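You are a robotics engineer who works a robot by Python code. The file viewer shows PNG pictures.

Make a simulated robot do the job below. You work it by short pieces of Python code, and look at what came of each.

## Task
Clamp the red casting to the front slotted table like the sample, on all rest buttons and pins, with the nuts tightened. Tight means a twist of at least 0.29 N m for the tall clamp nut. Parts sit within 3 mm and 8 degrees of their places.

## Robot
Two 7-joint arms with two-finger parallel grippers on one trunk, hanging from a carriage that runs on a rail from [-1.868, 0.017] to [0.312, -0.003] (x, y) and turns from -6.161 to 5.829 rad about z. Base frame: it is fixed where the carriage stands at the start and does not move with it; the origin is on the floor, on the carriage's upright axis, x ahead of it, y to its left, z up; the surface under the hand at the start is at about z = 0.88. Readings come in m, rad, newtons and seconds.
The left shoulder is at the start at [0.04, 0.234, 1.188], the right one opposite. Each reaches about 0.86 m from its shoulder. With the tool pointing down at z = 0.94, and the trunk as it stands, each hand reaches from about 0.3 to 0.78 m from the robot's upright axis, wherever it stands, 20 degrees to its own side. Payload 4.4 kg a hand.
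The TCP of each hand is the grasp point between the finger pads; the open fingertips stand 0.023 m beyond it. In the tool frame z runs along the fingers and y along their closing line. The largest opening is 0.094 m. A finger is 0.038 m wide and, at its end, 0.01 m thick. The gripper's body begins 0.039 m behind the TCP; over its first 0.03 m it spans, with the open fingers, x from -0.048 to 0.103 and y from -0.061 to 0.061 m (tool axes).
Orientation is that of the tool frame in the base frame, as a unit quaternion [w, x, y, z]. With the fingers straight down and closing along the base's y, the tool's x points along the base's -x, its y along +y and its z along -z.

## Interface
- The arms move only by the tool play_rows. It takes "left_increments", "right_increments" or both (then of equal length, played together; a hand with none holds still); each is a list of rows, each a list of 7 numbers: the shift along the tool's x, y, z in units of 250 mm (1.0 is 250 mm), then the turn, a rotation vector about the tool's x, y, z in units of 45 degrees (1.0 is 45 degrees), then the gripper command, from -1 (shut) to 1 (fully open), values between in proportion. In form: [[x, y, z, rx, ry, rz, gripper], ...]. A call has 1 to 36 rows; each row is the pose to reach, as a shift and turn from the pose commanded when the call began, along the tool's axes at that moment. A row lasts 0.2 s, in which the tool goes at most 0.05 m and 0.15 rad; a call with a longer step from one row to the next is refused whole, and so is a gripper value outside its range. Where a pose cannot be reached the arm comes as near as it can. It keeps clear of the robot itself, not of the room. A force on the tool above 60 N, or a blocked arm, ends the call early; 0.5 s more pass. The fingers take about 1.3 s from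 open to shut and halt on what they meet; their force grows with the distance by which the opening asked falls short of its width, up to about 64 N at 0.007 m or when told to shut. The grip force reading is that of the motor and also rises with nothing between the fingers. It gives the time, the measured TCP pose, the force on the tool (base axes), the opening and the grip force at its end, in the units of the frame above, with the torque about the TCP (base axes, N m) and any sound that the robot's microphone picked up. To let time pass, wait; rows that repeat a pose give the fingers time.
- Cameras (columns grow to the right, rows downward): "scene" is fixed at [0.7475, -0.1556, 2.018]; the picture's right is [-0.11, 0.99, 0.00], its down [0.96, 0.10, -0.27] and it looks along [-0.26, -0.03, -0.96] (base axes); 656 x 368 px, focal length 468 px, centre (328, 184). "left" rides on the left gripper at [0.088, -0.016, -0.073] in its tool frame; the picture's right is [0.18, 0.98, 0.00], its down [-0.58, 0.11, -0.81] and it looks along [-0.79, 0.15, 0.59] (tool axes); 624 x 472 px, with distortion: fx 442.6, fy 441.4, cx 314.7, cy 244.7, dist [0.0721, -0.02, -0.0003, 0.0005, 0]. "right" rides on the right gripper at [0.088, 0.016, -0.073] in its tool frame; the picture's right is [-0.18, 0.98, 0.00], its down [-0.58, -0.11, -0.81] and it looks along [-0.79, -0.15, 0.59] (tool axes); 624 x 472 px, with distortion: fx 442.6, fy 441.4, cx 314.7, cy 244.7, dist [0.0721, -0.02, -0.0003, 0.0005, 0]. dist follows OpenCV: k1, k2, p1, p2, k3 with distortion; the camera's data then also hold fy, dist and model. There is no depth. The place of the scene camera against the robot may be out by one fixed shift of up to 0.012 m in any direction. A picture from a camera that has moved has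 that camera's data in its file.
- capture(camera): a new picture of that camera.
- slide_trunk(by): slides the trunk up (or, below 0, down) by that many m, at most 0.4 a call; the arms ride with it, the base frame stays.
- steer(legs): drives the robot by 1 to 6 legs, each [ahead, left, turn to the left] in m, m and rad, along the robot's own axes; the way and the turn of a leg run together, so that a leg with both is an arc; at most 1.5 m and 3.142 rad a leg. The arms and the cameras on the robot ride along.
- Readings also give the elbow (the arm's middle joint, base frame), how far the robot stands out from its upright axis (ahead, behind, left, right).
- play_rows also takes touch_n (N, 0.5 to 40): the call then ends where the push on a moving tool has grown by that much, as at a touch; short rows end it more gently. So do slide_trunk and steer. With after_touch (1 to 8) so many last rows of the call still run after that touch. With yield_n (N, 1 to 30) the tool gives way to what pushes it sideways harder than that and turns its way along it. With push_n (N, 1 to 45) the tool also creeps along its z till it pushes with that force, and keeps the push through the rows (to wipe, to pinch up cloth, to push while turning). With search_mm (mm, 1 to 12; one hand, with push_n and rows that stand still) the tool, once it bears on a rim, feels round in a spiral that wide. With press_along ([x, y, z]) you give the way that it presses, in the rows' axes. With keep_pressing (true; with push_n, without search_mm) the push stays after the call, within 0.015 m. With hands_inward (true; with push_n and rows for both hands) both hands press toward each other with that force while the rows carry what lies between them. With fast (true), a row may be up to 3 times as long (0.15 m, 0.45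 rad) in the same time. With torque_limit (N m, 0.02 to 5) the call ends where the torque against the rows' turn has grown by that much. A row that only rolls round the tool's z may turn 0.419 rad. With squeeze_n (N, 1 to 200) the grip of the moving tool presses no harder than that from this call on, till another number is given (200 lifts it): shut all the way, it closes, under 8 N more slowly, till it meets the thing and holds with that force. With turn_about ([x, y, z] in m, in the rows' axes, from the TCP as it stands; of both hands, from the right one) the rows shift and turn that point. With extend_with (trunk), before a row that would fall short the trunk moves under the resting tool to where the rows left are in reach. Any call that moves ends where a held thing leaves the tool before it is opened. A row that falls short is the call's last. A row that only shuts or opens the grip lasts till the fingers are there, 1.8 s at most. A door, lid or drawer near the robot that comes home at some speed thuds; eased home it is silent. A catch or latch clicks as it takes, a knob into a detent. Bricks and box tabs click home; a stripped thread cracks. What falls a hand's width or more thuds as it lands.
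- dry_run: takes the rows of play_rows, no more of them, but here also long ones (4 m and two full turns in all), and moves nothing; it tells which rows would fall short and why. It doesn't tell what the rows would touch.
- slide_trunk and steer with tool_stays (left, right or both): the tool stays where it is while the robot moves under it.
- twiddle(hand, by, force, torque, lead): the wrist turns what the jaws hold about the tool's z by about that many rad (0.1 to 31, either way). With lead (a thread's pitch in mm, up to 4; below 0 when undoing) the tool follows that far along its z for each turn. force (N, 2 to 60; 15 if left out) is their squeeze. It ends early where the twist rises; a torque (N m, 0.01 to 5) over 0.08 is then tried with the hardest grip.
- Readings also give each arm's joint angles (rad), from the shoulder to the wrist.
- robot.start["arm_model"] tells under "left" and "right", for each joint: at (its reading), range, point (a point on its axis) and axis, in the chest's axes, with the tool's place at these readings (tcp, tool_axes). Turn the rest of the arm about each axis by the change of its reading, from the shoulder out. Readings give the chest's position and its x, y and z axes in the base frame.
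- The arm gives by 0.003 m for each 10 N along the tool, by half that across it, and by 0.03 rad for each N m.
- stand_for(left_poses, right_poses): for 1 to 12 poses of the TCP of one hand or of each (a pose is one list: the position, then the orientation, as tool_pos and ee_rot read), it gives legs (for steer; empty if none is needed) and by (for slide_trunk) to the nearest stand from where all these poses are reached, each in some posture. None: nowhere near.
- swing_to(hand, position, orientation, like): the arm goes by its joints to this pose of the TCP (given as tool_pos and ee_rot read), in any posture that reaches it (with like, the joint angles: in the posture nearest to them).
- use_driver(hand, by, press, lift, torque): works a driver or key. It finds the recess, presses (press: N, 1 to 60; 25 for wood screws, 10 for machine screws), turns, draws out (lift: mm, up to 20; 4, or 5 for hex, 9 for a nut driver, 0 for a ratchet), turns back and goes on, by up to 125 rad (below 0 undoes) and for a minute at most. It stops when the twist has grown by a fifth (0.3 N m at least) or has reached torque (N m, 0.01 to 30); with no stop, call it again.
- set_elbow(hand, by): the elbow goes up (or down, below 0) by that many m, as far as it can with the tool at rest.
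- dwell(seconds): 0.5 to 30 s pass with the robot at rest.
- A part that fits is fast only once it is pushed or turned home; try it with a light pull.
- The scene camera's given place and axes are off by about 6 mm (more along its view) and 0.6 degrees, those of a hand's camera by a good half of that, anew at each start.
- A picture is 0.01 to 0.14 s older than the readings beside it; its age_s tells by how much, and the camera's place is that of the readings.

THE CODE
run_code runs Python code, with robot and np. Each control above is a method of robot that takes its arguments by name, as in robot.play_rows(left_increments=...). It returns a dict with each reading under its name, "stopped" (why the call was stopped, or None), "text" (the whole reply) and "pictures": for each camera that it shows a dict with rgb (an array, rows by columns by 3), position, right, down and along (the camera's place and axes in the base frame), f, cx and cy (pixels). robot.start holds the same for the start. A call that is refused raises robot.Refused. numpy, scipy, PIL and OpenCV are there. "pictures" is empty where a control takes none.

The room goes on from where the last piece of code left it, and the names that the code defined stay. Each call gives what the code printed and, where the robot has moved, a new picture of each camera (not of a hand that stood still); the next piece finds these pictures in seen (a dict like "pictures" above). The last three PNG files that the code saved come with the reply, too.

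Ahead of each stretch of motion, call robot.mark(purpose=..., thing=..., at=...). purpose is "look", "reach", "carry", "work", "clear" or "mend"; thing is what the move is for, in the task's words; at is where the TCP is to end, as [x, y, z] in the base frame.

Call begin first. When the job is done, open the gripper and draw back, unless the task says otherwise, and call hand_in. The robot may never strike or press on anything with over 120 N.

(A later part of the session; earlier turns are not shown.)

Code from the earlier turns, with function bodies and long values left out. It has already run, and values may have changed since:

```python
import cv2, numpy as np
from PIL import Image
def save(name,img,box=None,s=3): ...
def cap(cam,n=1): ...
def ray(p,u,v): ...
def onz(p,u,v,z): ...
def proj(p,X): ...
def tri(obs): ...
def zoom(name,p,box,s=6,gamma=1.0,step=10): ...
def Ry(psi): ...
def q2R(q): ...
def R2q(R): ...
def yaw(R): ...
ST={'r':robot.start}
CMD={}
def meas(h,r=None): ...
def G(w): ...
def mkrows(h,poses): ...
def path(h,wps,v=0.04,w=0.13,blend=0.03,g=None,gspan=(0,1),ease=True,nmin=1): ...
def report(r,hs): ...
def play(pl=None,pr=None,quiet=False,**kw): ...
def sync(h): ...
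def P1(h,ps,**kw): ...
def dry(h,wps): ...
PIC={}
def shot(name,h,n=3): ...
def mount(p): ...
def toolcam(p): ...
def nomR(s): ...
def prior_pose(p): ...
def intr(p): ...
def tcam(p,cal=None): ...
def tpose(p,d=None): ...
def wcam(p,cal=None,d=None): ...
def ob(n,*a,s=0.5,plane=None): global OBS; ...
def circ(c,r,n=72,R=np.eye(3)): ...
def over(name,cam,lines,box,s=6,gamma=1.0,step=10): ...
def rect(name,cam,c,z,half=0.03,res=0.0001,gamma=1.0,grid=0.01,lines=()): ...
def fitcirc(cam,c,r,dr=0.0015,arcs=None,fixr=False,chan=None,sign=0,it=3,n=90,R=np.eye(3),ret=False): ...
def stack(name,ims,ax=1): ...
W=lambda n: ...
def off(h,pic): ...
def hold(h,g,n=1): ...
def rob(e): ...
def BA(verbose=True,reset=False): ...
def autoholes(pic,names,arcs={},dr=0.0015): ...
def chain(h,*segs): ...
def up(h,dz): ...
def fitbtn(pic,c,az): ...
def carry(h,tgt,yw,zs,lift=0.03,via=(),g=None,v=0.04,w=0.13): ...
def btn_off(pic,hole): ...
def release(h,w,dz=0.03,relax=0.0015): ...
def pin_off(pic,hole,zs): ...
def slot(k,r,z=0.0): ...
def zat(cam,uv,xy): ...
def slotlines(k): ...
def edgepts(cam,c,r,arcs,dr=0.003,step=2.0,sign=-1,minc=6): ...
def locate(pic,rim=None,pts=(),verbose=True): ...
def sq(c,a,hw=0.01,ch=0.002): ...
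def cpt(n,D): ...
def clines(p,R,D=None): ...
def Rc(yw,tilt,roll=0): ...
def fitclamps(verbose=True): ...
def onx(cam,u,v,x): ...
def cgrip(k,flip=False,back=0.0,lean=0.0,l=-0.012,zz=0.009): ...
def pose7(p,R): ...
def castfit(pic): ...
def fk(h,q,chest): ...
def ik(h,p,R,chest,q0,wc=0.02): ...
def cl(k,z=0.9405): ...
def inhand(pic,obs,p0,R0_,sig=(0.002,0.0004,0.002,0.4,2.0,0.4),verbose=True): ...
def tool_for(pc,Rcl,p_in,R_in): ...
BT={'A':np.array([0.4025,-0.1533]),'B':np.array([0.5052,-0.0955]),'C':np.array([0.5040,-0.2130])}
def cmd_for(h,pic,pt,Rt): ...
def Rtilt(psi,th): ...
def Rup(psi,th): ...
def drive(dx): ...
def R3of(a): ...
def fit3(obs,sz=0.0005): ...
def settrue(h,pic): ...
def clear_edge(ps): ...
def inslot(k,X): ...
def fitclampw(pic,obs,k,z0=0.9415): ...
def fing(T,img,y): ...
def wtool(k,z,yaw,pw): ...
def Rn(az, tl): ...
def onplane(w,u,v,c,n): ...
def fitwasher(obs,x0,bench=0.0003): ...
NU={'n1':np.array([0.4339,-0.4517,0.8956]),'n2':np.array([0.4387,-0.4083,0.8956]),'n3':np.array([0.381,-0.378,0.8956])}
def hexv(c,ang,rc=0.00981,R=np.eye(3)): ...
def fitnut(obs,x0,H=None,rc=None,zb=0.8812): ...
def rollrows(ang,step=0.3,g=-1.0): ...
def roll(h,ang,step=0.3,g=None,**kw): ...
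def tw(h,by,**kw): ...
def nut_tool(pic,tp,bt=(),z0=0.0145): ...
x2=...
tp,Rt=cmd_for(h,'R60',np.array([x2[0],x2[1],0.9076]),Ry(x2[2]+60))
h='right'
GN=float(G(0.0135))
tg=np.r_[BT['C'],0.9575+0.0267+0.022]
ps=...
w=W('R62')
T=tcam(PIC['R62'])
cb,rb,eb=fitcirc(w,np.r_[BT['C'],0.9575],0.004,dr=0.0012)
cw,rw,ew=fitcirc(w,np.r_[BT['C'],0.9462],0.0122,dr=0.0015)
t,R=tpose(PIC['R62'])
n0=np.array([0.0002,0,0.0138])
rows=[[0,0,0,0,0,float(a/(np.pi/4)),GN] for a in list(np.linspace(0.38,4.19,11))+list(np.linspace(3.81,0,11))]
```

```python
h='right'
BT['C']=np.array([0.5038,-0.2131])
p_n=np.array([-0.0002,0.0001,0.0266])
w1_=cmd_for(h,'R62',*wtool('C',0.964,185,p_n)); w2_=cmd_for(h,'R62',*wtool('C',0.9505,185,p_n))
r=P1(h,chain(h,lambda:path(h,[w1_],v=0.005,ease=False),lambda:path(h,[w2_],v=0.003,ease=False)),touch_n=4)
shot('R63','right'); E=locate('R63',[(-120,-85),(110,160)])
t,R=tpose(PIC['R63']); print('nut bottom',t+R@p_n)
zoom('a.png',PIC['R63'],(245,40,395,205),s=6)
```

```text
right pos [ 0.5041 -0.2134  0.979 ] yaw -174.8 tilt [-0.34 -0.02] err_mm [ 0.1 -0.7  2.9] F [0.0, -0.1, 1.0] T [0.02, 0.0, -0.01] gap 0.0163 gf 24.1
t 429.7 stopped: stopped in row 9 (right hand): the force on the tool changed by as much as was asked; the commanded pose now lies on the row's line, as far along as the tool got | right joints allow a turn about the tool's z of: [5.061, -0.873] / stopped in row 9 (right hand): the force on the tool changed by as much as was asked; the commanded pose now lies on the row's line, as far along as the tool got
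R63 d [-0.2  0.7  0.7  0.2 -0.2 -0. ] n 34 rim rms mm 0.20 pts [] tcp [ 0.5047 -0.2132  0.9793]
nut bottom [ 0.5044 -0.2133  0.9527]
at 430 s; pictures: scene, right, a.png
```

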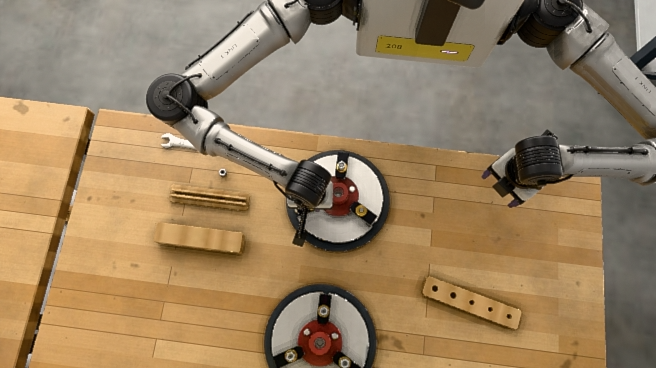

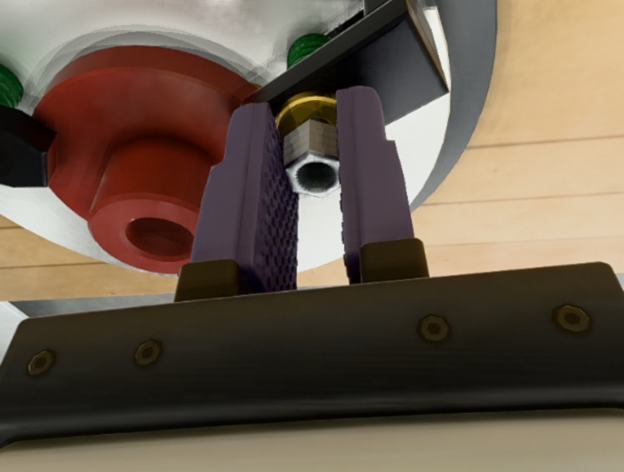

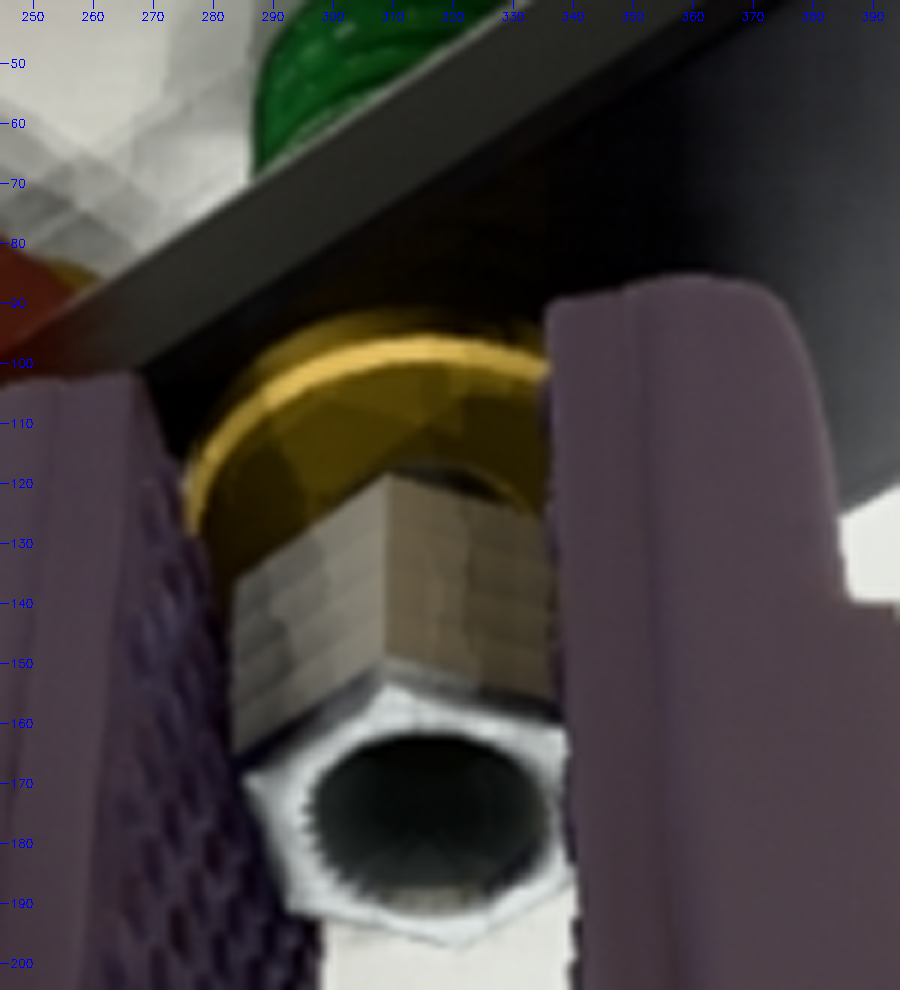

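```python
h='right'
robot.mark(purpose='work',thing='nut',at=[0.504,-0.2132,0.972])
ST240=np.radians(240); GO=float(G(0.026))
r=roll(h,ST240,step=0.3,g=GN,push_n=3,torque_limit=0.15)
shot('R64','right')
def row(dz,a,g,dx=0,dy=0): return [float(dx/0.25),float(dy/0.25),float(dz/0.25),0,0,float(a/(np.pi/4)),float(g)]
def rawplay(h,rows,**kw):
    r=robot.play_rows(**{h+'_increments':rows},**kw); ST['r']=r; sync(h); CMD[h]['g']=rows[-1][6] if not r['stopped'] else CMD[h]['g']; report(r,[h]); return r
if not r['stopped']:
    rows=[row(0,0,GO),row(-0.0007,-0.14,GO)]+[row(-0.0007,a,GO) for a in np.linspace(-0.14,-ST240,11)[1:]]
    r=rawplay(h,rows)
    shot('R65','right'); T=tcam(PIC['R65'])
    over('a.png',T,[hexv([0,0,0.0138],0,0.0097),hexv([0,0,0.0261],0,0.0097)],(255,70,375,210),s=7)
```

```text
right pos [ 0.504  -0.2125  0.9784] yaw -54.9 tilt [-0.36 -0.2 ] err_mm [0. 0. 0.] F [-1.0, 0.2, 3.1] T [-0.04, 0.15, 0.02] gap 0.0163 gf 24.1
t 433.0 stopped: None | right joints allow a turn about the tool's z of: [0.873, -5.061]
right pos [ 0.5039 -0.2127  0.9779] yaw -174.8 tilt [-0.1  -0.35] err_mm [0. 0. 0.] F [-0.4, 0.0, 0.1] T [0.01, -0.02, -0.02] gap 0.0263 gf 0.2
t 436.2 stopped: None | right joints allow a turn about the tool's z of: [5.061, -0.873]
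at 436 s; pictures: scene, right, a.png
```

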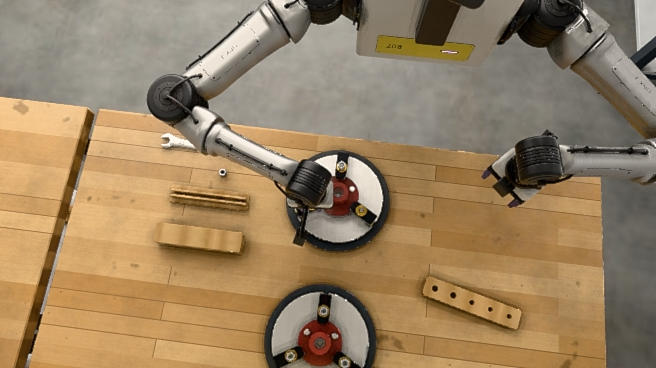

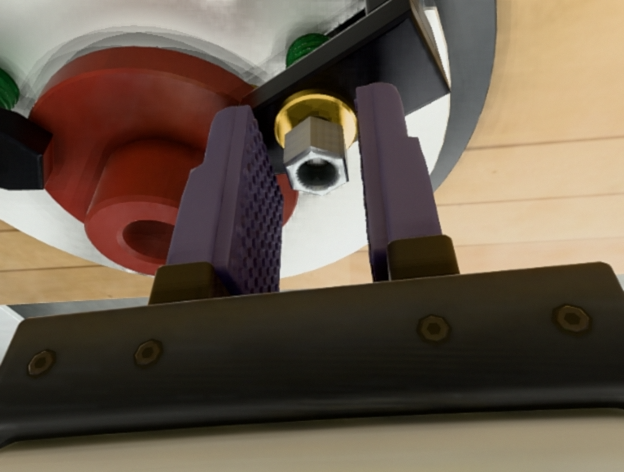

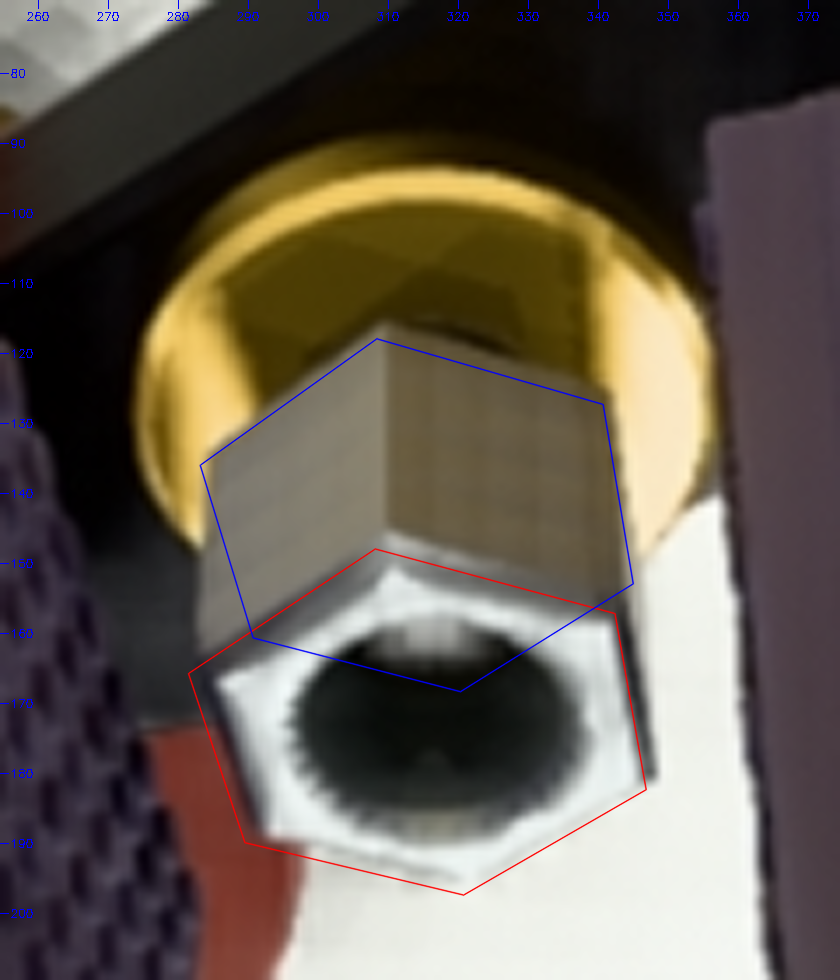

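```python
def stroke(h,ang=ST240,dz=0.001,step=0.4,g=GN,tl=0.15):
    n=int(np.ceil((ang-0.28)/step))
    rows=[row(0,0,g),row(dz*0.6,0.14,g)]+[row(dz*0.6,a,g) for a in np.linspace(0.14,ang-0.14,n+1)[1:]]+[row(dz,ang,g)]
    CMD[h]['g']=g
    return rawplay(h,rows,torque_limit=tl)
def back(h,ang=ST240,dz=0.0):
    n=int(np.ceil((ang-0.14)/0.41))
    return rawplay(h,[row(0,0,GO),row(dz,-0.14,GO)]+[row(dz,-a,GO) for a in np.linspace(0.14,ang,n+1)[1:]])
h='right'; cnt=1
for i in range(3):
    r=stroke(h); cnt+=1
    if r['stopped']: break
    r=back(h)
shot('R66','right'); T=tcam(PIC['R66'])
over('a.png',T,[hexv([0,0,0.0138],0,0.0097),hexv([0,0,0.0261],0,0.0097)],(255,70,375,210),s=7)
```

```text
right pos [ 0.5046 -0.2137  0.978 ] yaw -55.2 tilt [-0.1   0.05] err_mm [0. 0. 0.] F [0.4, -0.2, -0.3] T [0.0, -0.01, 0.01] gap 0.0163 gf 24.7
t 439.7 stopped: None | right joints allow a turn about the tool's z of: [0.873, -5.061]
right pos [ 0.505  -0.2132  0.9782] yaw -174.7 tilt [-0.33 -0.24] err_mm [0. 0. 0.] F [-0.1, -0.4, 0.3] T [-0.03, 0.02, -0.01] gap 0.0264 gf 0.1
t 443.0 stopped: None | right joints allow a turn about the tool's z of: [5.061, -0.873]
right pos [ 0.5035 -0.2131  0.9763] yaw -55.2 tilt [-0.46 -0.15] err_mm [0. 0. 0.] F [-1.4, 0.2, -0.2] T [0.0, 0.16, 0.02] gap 0.0164 gf 24.8
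t 446.3 stopped: None | right joints allow a turn about the tool's z of: [0.873, -5.061]
right pos [ 0.5035 -0.2129  0.9762] yaw -174.7 tilt [-0.23 -0.01] err_mm [0. 0. 0.] F [1.1, -0.4, 0.1] T [0.0, 0.02, 0.02] gap 0.0263 gf 0.0
t 449.5 stopped: None | right joints allow a turn about the tool's z of: [5.061, -0.873]
right pos [ 0.5034 -0.2138  0.9764] yaw -54.8 tilt [-0.46 -0.15] err_mm [0. 0. 0.] F [0.3, -0.6, 0.2] T [-0.07, 0.02, 0.02] gap 0.0163 gf 24.7
t 453.0 stopped: None | right joints allow a turn about the tool's z of: [0.873, -5.061]
right pos [ 0.5031 -0.2134  0.9759] yaw -174.7 tilt [-0.22 -0.24] err_mm [0. 0. 0.] F [0.8, 0.4, 0.0] T [-0.01, -0.01, 0.01] gap 0.0262 gf 0.0
t 456.3 stopped: None | right joints allow a turn about the tool's z of: [5.061, -0.873]
at 456 s; pictures: scene, a.png
```

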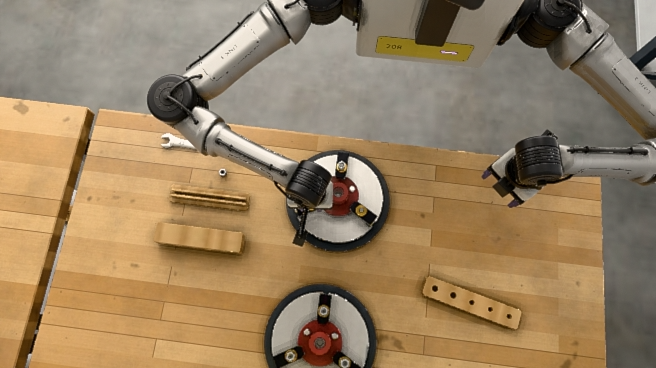

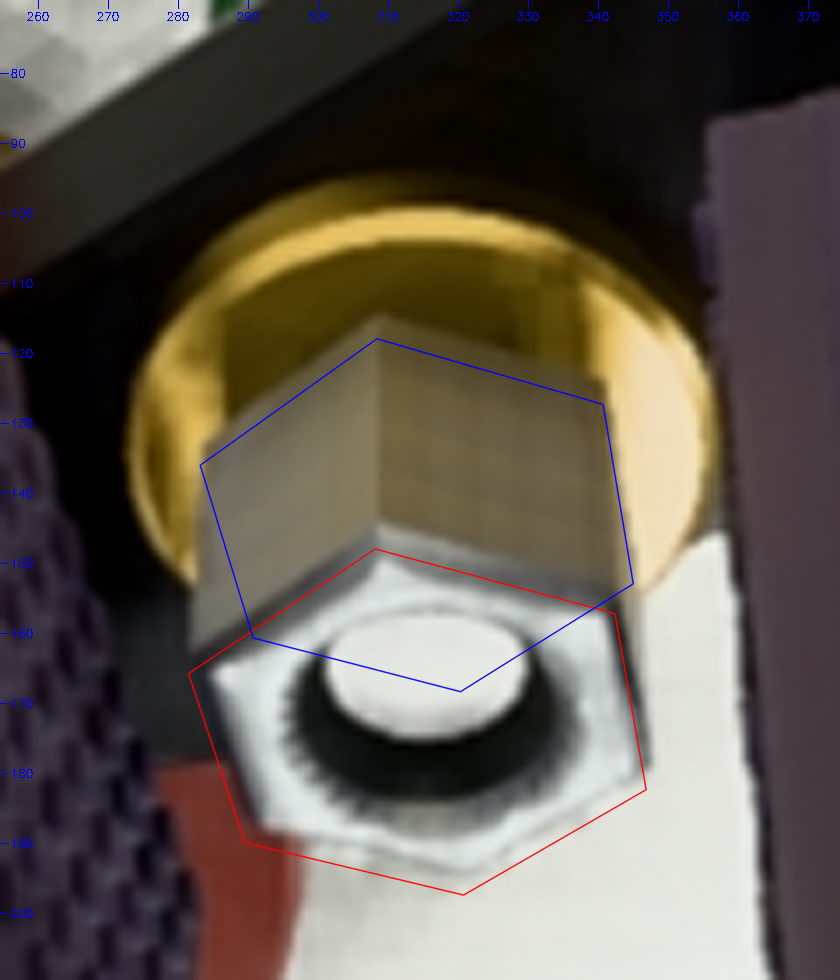

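```python
h='right'
r=stroke(h); cnt+=1
if not r['stopped']:
    r=back(h,dz=0.001)
    r=stroke(h,step=0.25); cnt+=1
shot('R67','right'); T=tcam(PIC['R67'])
over('a.png',T,[hexv([0,0,0.0138],0,0.0097),hexv([0,0,0.0261],0,0.0097)],(255,70,375,210),s=7)
```

```text
right pos [ 0.5042 -0.2131  0.9739] yaw -54.9 tilt [-0.21 -0.41] err_mm [0. 0. 0.] F [0.6, -0.7, -0.5] T [-0.08, -0.05, 0.02] gap 0.0161 gf 25.1
t 459.8 stopped: None | right joints allow a turn about the tool's z of: [0.873, -5.061]
right pos [ 0.5037 -0.2128  0.9727] yaw -174.5 tilt [-0.11 -0.12] err_mm [0. 0. 0.] F [0.1, -0.1, 0.0] T [-0.03, 0.0, 0.0] gap 0.0263 gf 0.1
t 462.9 stopped: None | right joints allow a turn about the tool's z of: [5.061, -0.873]
right pos [ 0.5037 -0.2133  0.9725] yaw 2.3 tilt [-0.22 -0.35] err_mm [0. 0. 0.] F [-3.2, -0.7, 1.1] T [0.03, 0.02, -0.09] gap 0.0167 gf 25.1
t 467.9 stopped: stopped in row 15 (right hand): the torque grew by the amount asked; the commanded pose is now the measured one | right joints allow a turn about the tool's z of: [1.92, -4.189] / stopped in row 15 (right hand): the torque grew by the amount asked; the commanded pose is now the measured one
at 468 s; pictures: scene, right, a.png
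```

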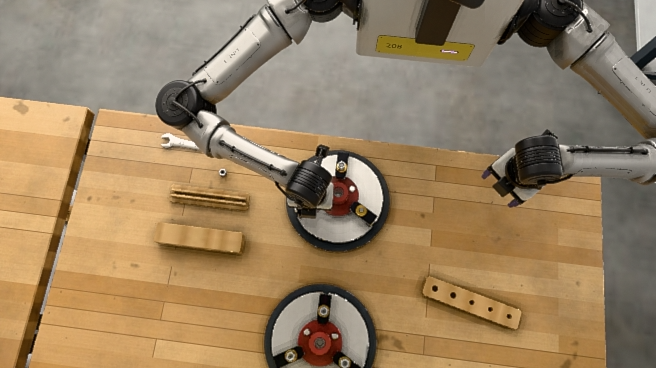

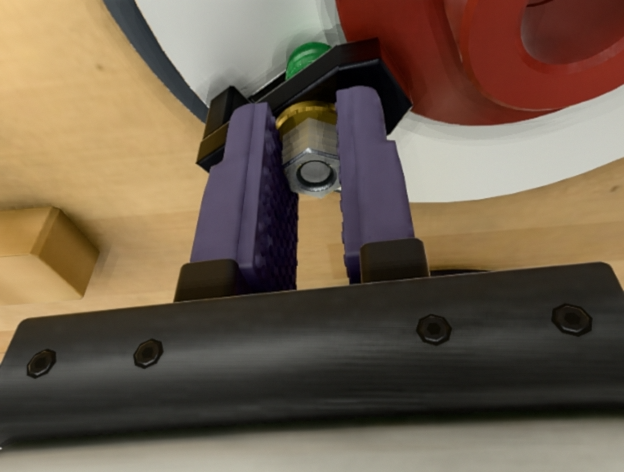

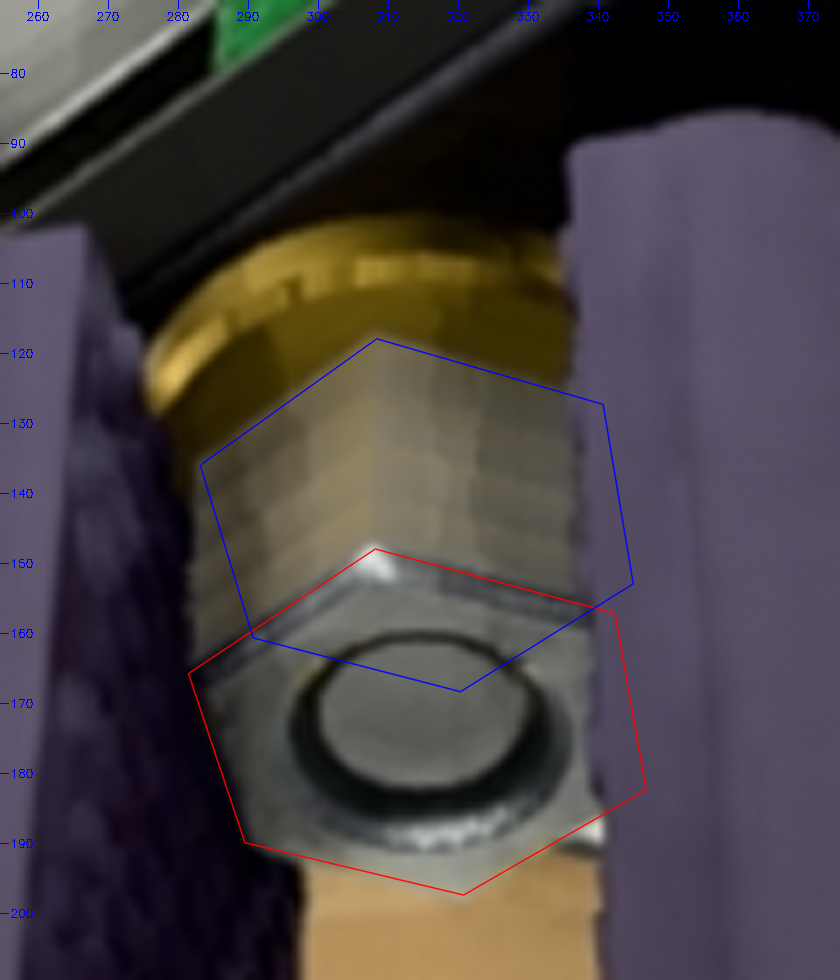

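```python
h='right'
rows=[row(0,0,-1)]+[row(0,a,-1) for a in np.arange(1,31)*0.04]
CMD[h]['g']=-1.0
r=rawplay(h,rows,torque_limit=0.4)
if r['stopped']:
    r=rawplay(h,[row(0,a,-1) for a in np.arange(1,6)*0.04],torque_limit=0.8)
shot('R68','right'); T=tcam(PIC['R68'])
over('a.png',T,[hexv([0,0,0.0138],0,0.0097),hexv([0,0,0.0261],0,0.0097)],(255,70,375,210),s=7)
```

```text
right pos [ 0.5046 -0.2129  0.9724] yaw -65.4 tilt [-0.16 -0.03] err_mm [0. 0. 0.] F [-3.8, -0.6, -1.3] T [-0.01, 0.0, 0.28] gap 0.016 gf 64.3
t 474.9 stopped: None | right joints allow a turn about the tool's z of: [0.698, -5.236]
at 475 s; pictures: scene, right, a.png
```

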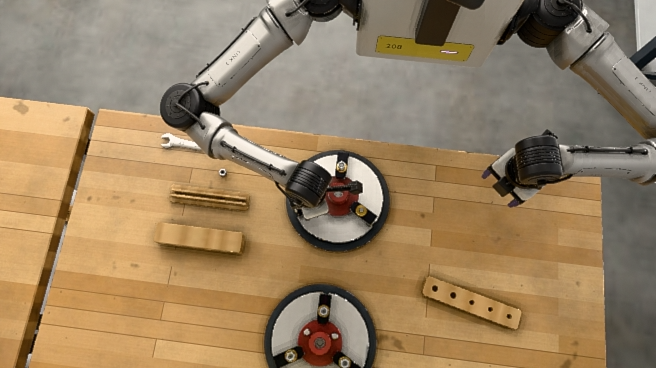

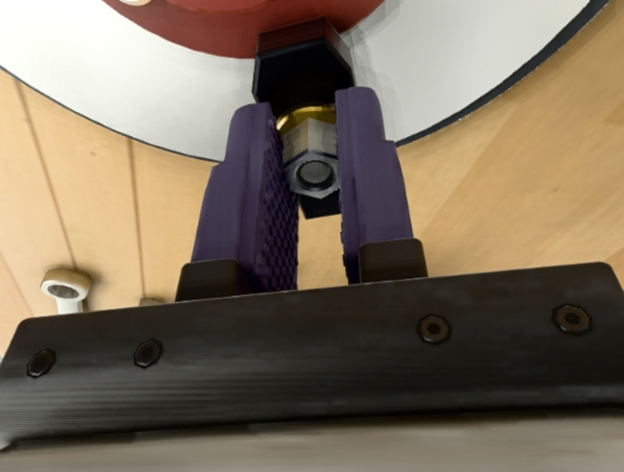

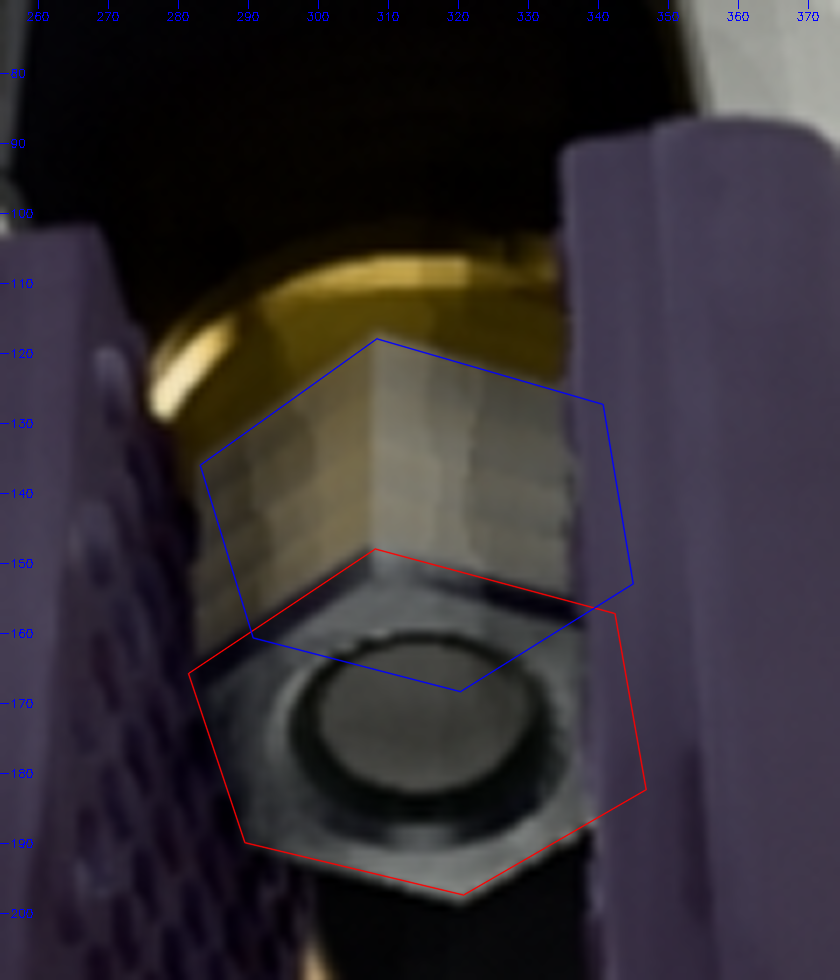

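```python
h='right'
d=CMD[h]['R'].T@np.array([-0.0005,0,-0.001]); a120=np.radians(120)
rows=[row(0,0,GO),row(d[2],-0.14,GO,d[0],d[1])]+[row(d[2],-a,GO,d[0],d[1]) for a in np.linspace(0.14,a120,6)[1:]]
rows+=[rows[-1][:6]+[-1.0]]
r=rawplay(h,rows)
r=rawplay(h,[row(0,a,-1) for a in np.arange(1,17)*0.06],torque_limit=0.55)
shot('R69','right')
```

```text
right pos [ 0.5031 -0.2137  0.9712] yaw 53.6 tilt [-0.31 -0.41] err_mm [0. 0. 0.] F [-0.7, -1.2, 1.0] T [-0.01, -0.03, -0.03] gap 0.016 gf 63.6
t 478.1 stopped: None | right joints allow a turn about the tool's z of: [2.793, -3.142]
right pos [ 0.5031 -0.2141  0.9711] yaw -0.2 tilt [-0.12 -0.23] err_mm [0. 0. 0.] F [0.2, -0.1, -1.2] T [0.03, -0.02, 0.38] gap 0.0161 gf 64.4
t 482.5 stopped: None | right joints allow a turn about the tool's z of: [1.745, -4.189]
at 482 s; pictures: scene, right
```

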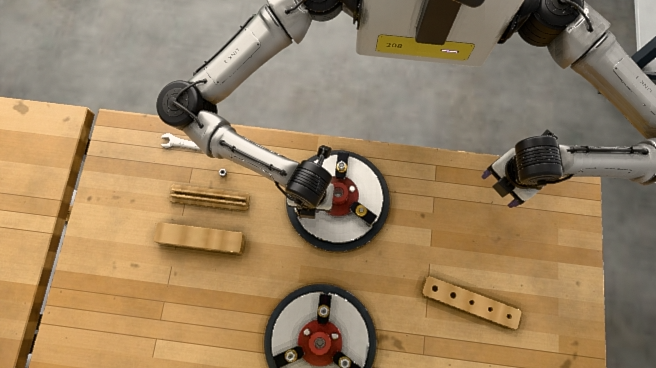

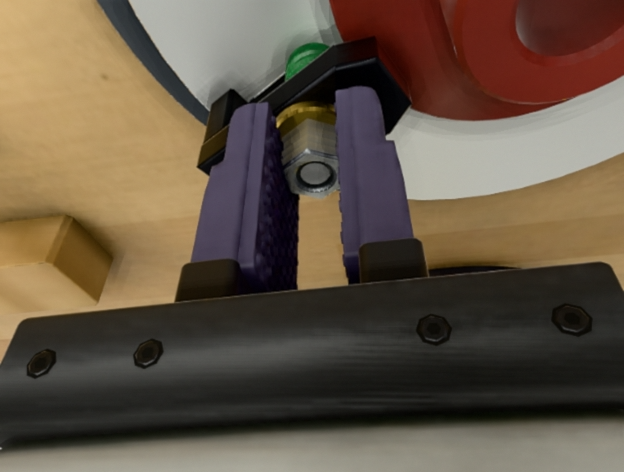

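```python
h='right'
w=W('R61'); 
x1=fitnut([('R61',[(338,59),(377,44),(298,35)],[])],NU['n1'],H=0.012,rc=0.0097)
p=CMD[h]['p']
robot.mark(purpose='clear',thing='nut',at=[float(p[0]),float(p[1]),float(p[2]+0.035)])
r=P1(h,chain(h,lambda:hold(h,G(0.030)),lambda:path(h,[(up(h,0.035),None)],v=0.025)))
shot('R70','right')
NU['n1']=np.array([0.434,-0.4518,0.894])
robot.mark(purpose='reach',thing='nut',at=[0.434,-0.4518,0.9076])
r=P1(h,path(h,[((0.465,-0.34,1.005),45),((0.4355,-0.446,0.975),80),((0.434,-0.4518,0.936),85.2)],v=0.04,w=0.14,blend=0.05,g=G(0.028)))
shot('R71','right')
w=W('R71'); print(tpose(PIC['R71'])[0],off(h,'R71'))
over('a.png',w,[hexv([0.434,-0.4518,0.8932],25.2,0.0097),hexv([0.434,-0.4518,0.8812],25.2,0.0097)],(250,30,370,150),s=8)
Image.fromarray(PIC['R70']['rgb']).save('b.png')
```

```text
[ 0.4345 -0.4519 24.224   0.0135  0.0098] rms px 1.37
right pos [ 0.5036 -0.2125  1.006 ] yaw -1.4 tilt [-0.12 -0.23] err_mm [ 0.5  1.6 -0.1] F [0.3, 0.1, -0.6] T [0.0, -0.01, -0.01] gap 0.0302 gf 0.1
t 484.0 stopped: None | right joints allow a turn about the tool's z of: [1.745, -4.189]
right pos [ 0.4319 -0.4502  0.9369] yaw 84.3 tilt [-0.34 -0.31] err_mm [-2.1  1.6  0.9] F [-0.2, 0.7, -0.7] T [0.02, -0.01, -0.01] gap 0.0288 gf 0.1
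t 486.8 stopped: None | right joints allow a turn about the tool's z of: [3.84, -2.094]
[ 0.4313 -0.4495  0.9366] [ 0.0027 -0.0023 -0.0006]
at 487 s; pictures: scene, right, a.png, b.png
```

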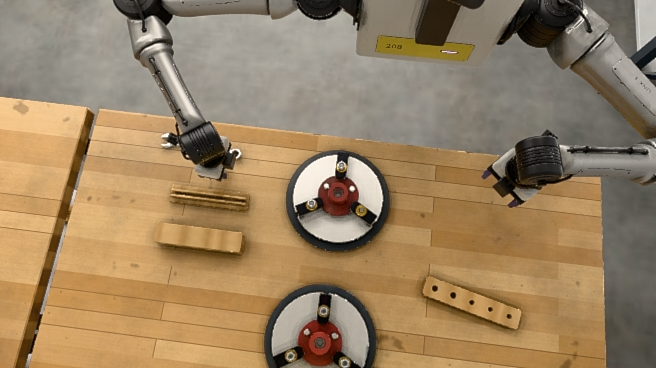

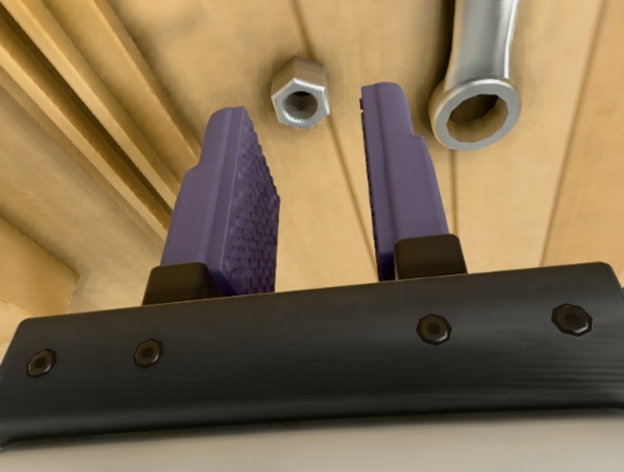

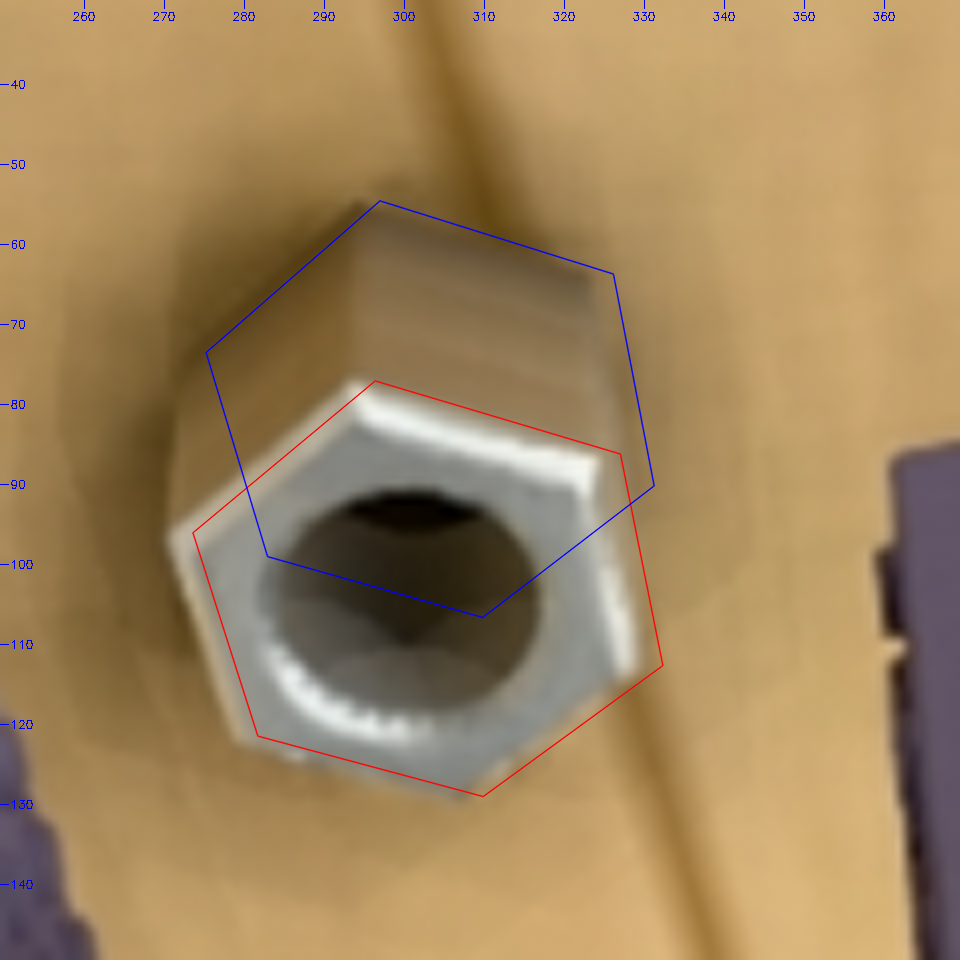

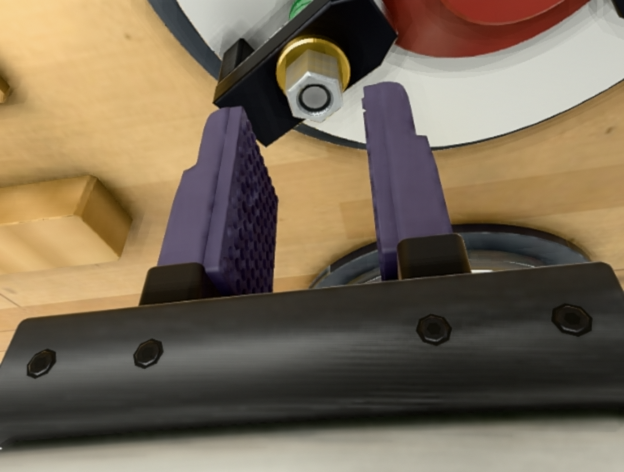

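```python
h='right'
x1=fitnut([('R71',[(293.5,77),(324.5,86.5),(329.7,113.3),(307.3,129.5),(279,122.2),(270.3,96.3)],[(294,54.5),(323.5,64),(272,74)])],NU['n1'],H=0.012,rc=0.0097)
tp,Rt=cmd_for(h,'R71',np.array([x1[0],x1[1],0.9076]),Ry(x1[2]+60))
r=P1(h,path(h,[(tp,Rt)],v=0.012))
shot('R72','right'); t,R=tpose(PIC['R72']); print(t, R.T@(np.r_[x1[:2],0.8932]-t))
T=tcam(PIC['R72'])
over('a.png',T,[hexv([0,0,t[2]-0.8933],0,0.0097),hexv([0,0,t[2]-0.8810],0,0.0097)],(255,100,375,220),s=8)
```

```text
[ 0.4349 -0.452  25.1827  0.0135  0.0098] rms px 0.27
right pos [ 0.434  -0.4521  0.9067] yaw 85.1 tilt [ 0.08 -0.08] err_mm [-3.6  2.2 -0.3] F [-0.8, 0.4, 0.4] T [0.0, 0.02, -0.01] gap 0.0288 gf 0.0
t 488.0 stopped: None | right joints allow a turn about the tool's z of: [3.84, -2.094]
[ 0.4338 -0.4522  0.9069] [-0.0004 -0.0011  0.0137]
at 488 s; pictures: scene, right, a.png
```

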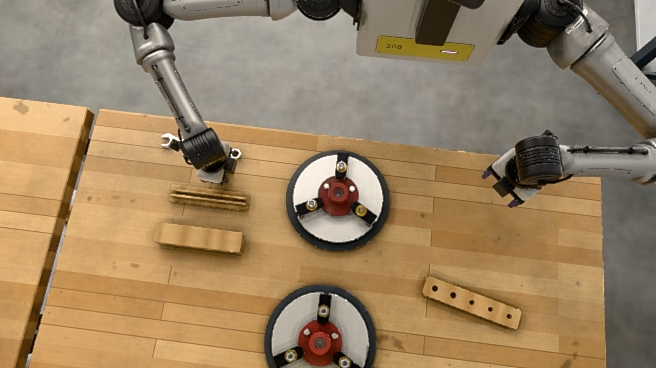

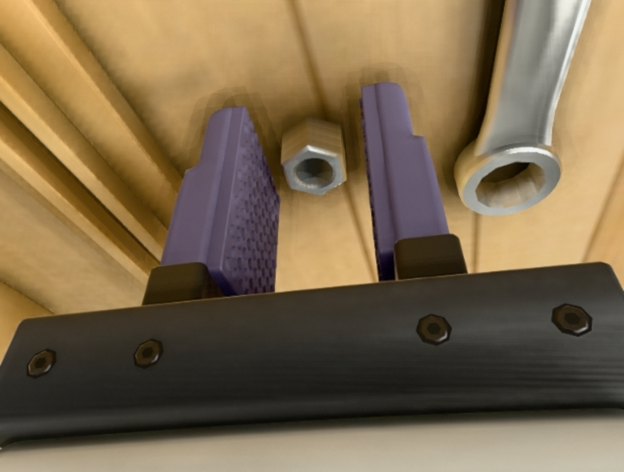

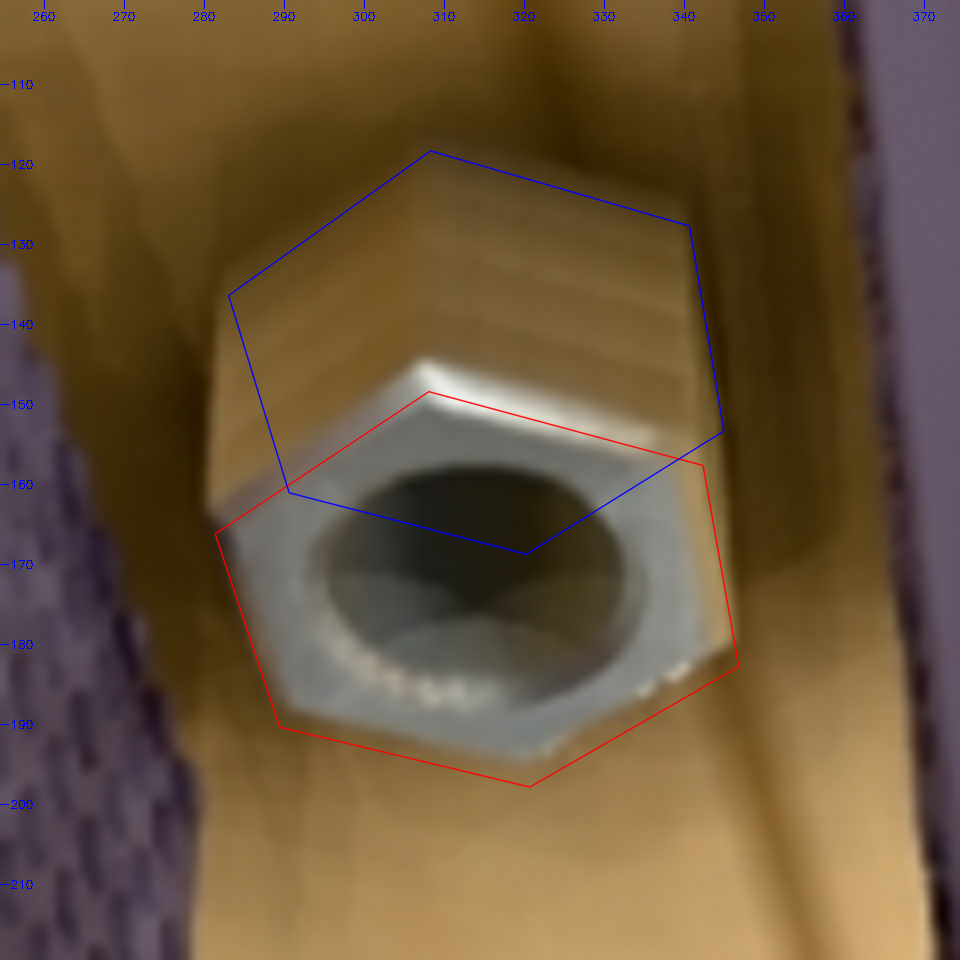

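```python
h='right'
pp=CMD[h]['p']+CMD[h]['R']@np.array([0.0008,0,0])
r=P1(h,[(pp,CMD[h]['R'],float(G(0.024))),(pp,CMD[h]['R'],GN)])
robot.mark(purpose='carry',thing='nut',at=[0.5048,-0.0956,0.979])
tg=np.r_[BT['B'],0.9575+0.0268+0.022]
ps=chain(h,lambda:path(h,[(up(h,0.03),None)],v=0.02,ease=False),lambda:path(h,[((0.441,-0.425,1.0),103),((0.497,-0.13,1.012),182),(tg,192)],v=0.04,w=0.14,blend=0.05))
r=P1(h,ps)
shot('R73','right')
```

```text
right pos [ 0.4351 -0.452   0.9085] yaw 85.1 tilt [ 0.08 -0.08] err_mm [-2.5  3.1  1.5] F [-0.3, -0.4, -0.3] T [-0.01, 0.0, 0.03] gap 0.0165 gf 25.0
t 489.1 stopped: None | right joints allow a turn about the tool's z of: [3.84, -2.094]
right pos [ 0.5078 -0.094   1.0062] yaw -169.1 tilt [-0.21 -0.25] err_mm [ 3.   1.6 -0.1] F [0.4, -0.3, 1.2] T [-0.05, 0.02, 0.02] gap 0.0165 gf 24.6
t 493.0 stopped: None | right joints allow a turn about the tool's z of: [4.887, -1.047]
at 493 s; pictures: scene, right
```

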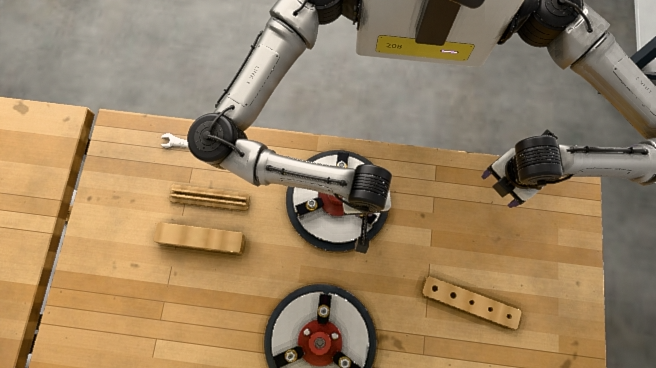

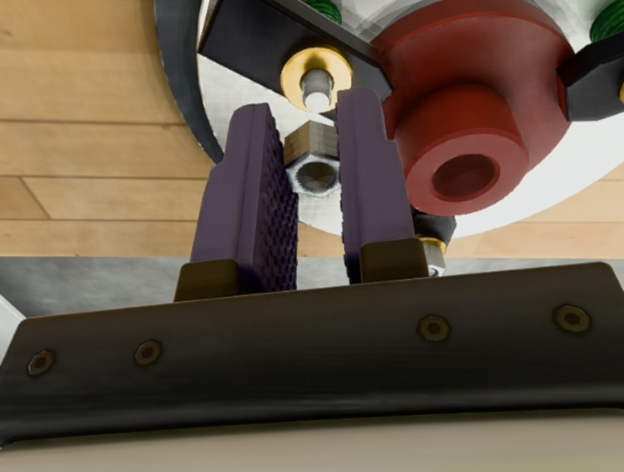

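```python
E=locate('R73',[(78,108),(205,255)])
w=W('R73'); T=tcam(PIC['R73'])
cb,rb,eb=fitcirc(w,np.r_[BT['B'],0.9575],0.004,dr=0.0012); print('bolt',cb,rb,eb)
cw,rw,ew=fitcirc(w,np.r_[BT['B'],0.9462],0.0122,dr=0.0015); print('washer',cw,rw,ew)
t,R=tpose(PIC['R73']); print(off('right','R73'))
n0=np.array([-0.0004,0,0.0139])
over('a.png',w,[circ(cb,rb),circ(cw,rw),hexv(t+R@n0,0,0.0097,R),hexv(t+R@(n0+[0,0,0.0123]),0,0.0097,R)],(245,25,395,205),s=6,gamma=1.0)
```

```text
R73 d [ 0.5  0.6  1.1 -0.3 -0.3  0. ] n 37 rim rms mm 0.17 pts [] tcp [ 0.5078 -0.0946  1.0075]
bolt [ 0.5049 -0.0956  0.9575] 0.004023160390750574 6.788202961097818e-05
washer [ 0.5049 -0.0956  0.9462] 0.012508061261619902 6.296630001691953e-05
[-0.003  -0.001  -0.0012]
at 493 s; pictures: a.png
```

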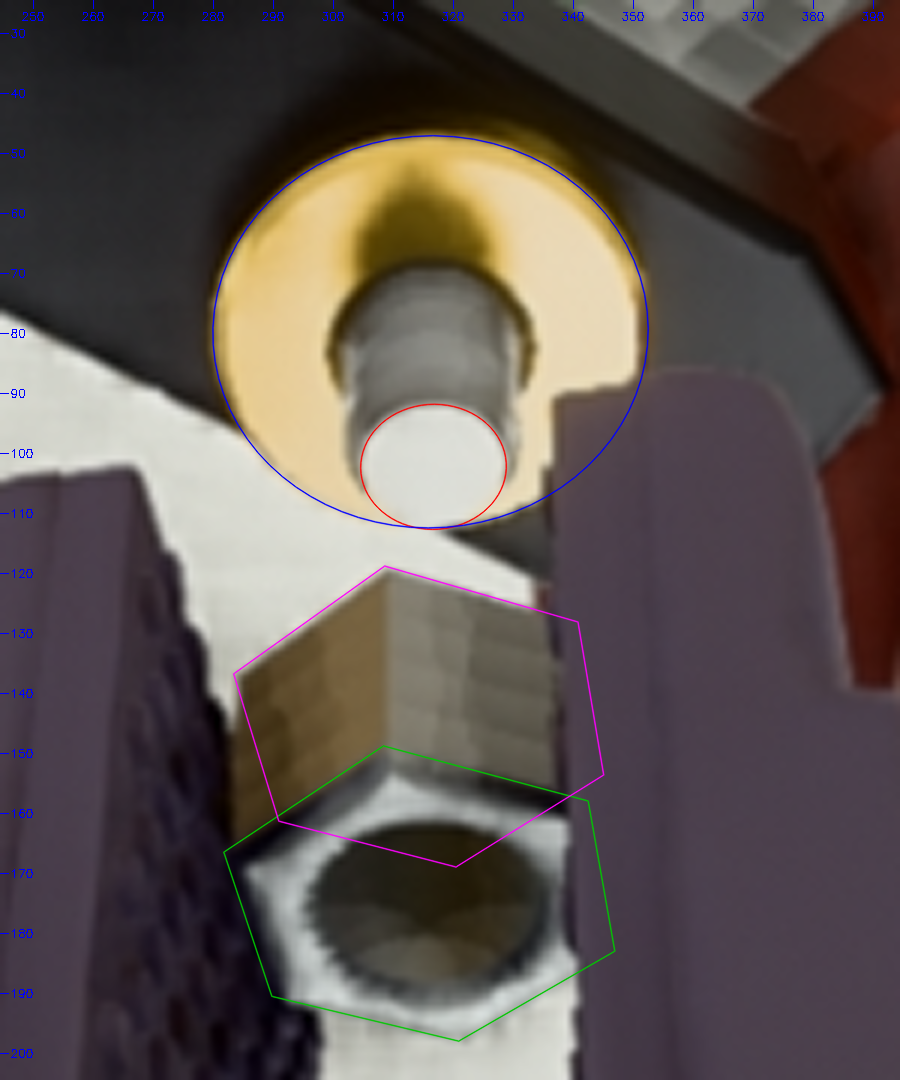

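```python
h='right'
BT['B']=np.array([0.5049,-0.0956])
p_n=np.array([-0.0004,0.0002,0.0267])
w1_=cmd_for(h,'R73',*wtool('B',0.965,192,p_n)); w2_=cmd_for(h,'R73',*wtool('B',0.9505,192,p_n))
r=P1(h,chain(h,lambda:path(h,[w1_],v=0.005,ease=False),lambda:path(h,[w2_],v=0.003,ease=False)),touch_n=4)
shot('R74','right'); E=locate('R74',[(88,125),(205,255)])
t,R=tpose(PIC['R74']); print('nut bottom',t+R@p_n)
zoom('a.png',PIC['R74'],(245,40,395,205),s=6)
```

```text
right pos [ 0.5056 -0.096   0.9791] yaw -168.1 tilt [-0.26  0.32] err_mm [3.4 0.3 3.1] F [-0.3, -0.2, -0.3] T [-0.01, 0.0, 0.01] gap 0.0165 gf 24.8
t 495.4 stopped: stopped in row 9 (right hand): the force on the tool changed by as much as was asked; the commanded pose now lies on the row's line, as far along as the tool got | right joints allow a turn about the tool's z of: [4.887, -1.047] / stopped in row 9 (right hand): the force on the tool changed by as much as was asked; the commanded pose now lies on the row's line, as far along as the tool got
R74 d [ 1.4  0.6  1.1 -0.6 -0.9  0.1] n 29 rim rms mm 0.59 pts [] tcp [ 0.507  -0.0955  0.9797]
nut bottom [ 0.5066 -0.0957  0.953 ]
at 495 s; pictures: scene, right, a.png
```

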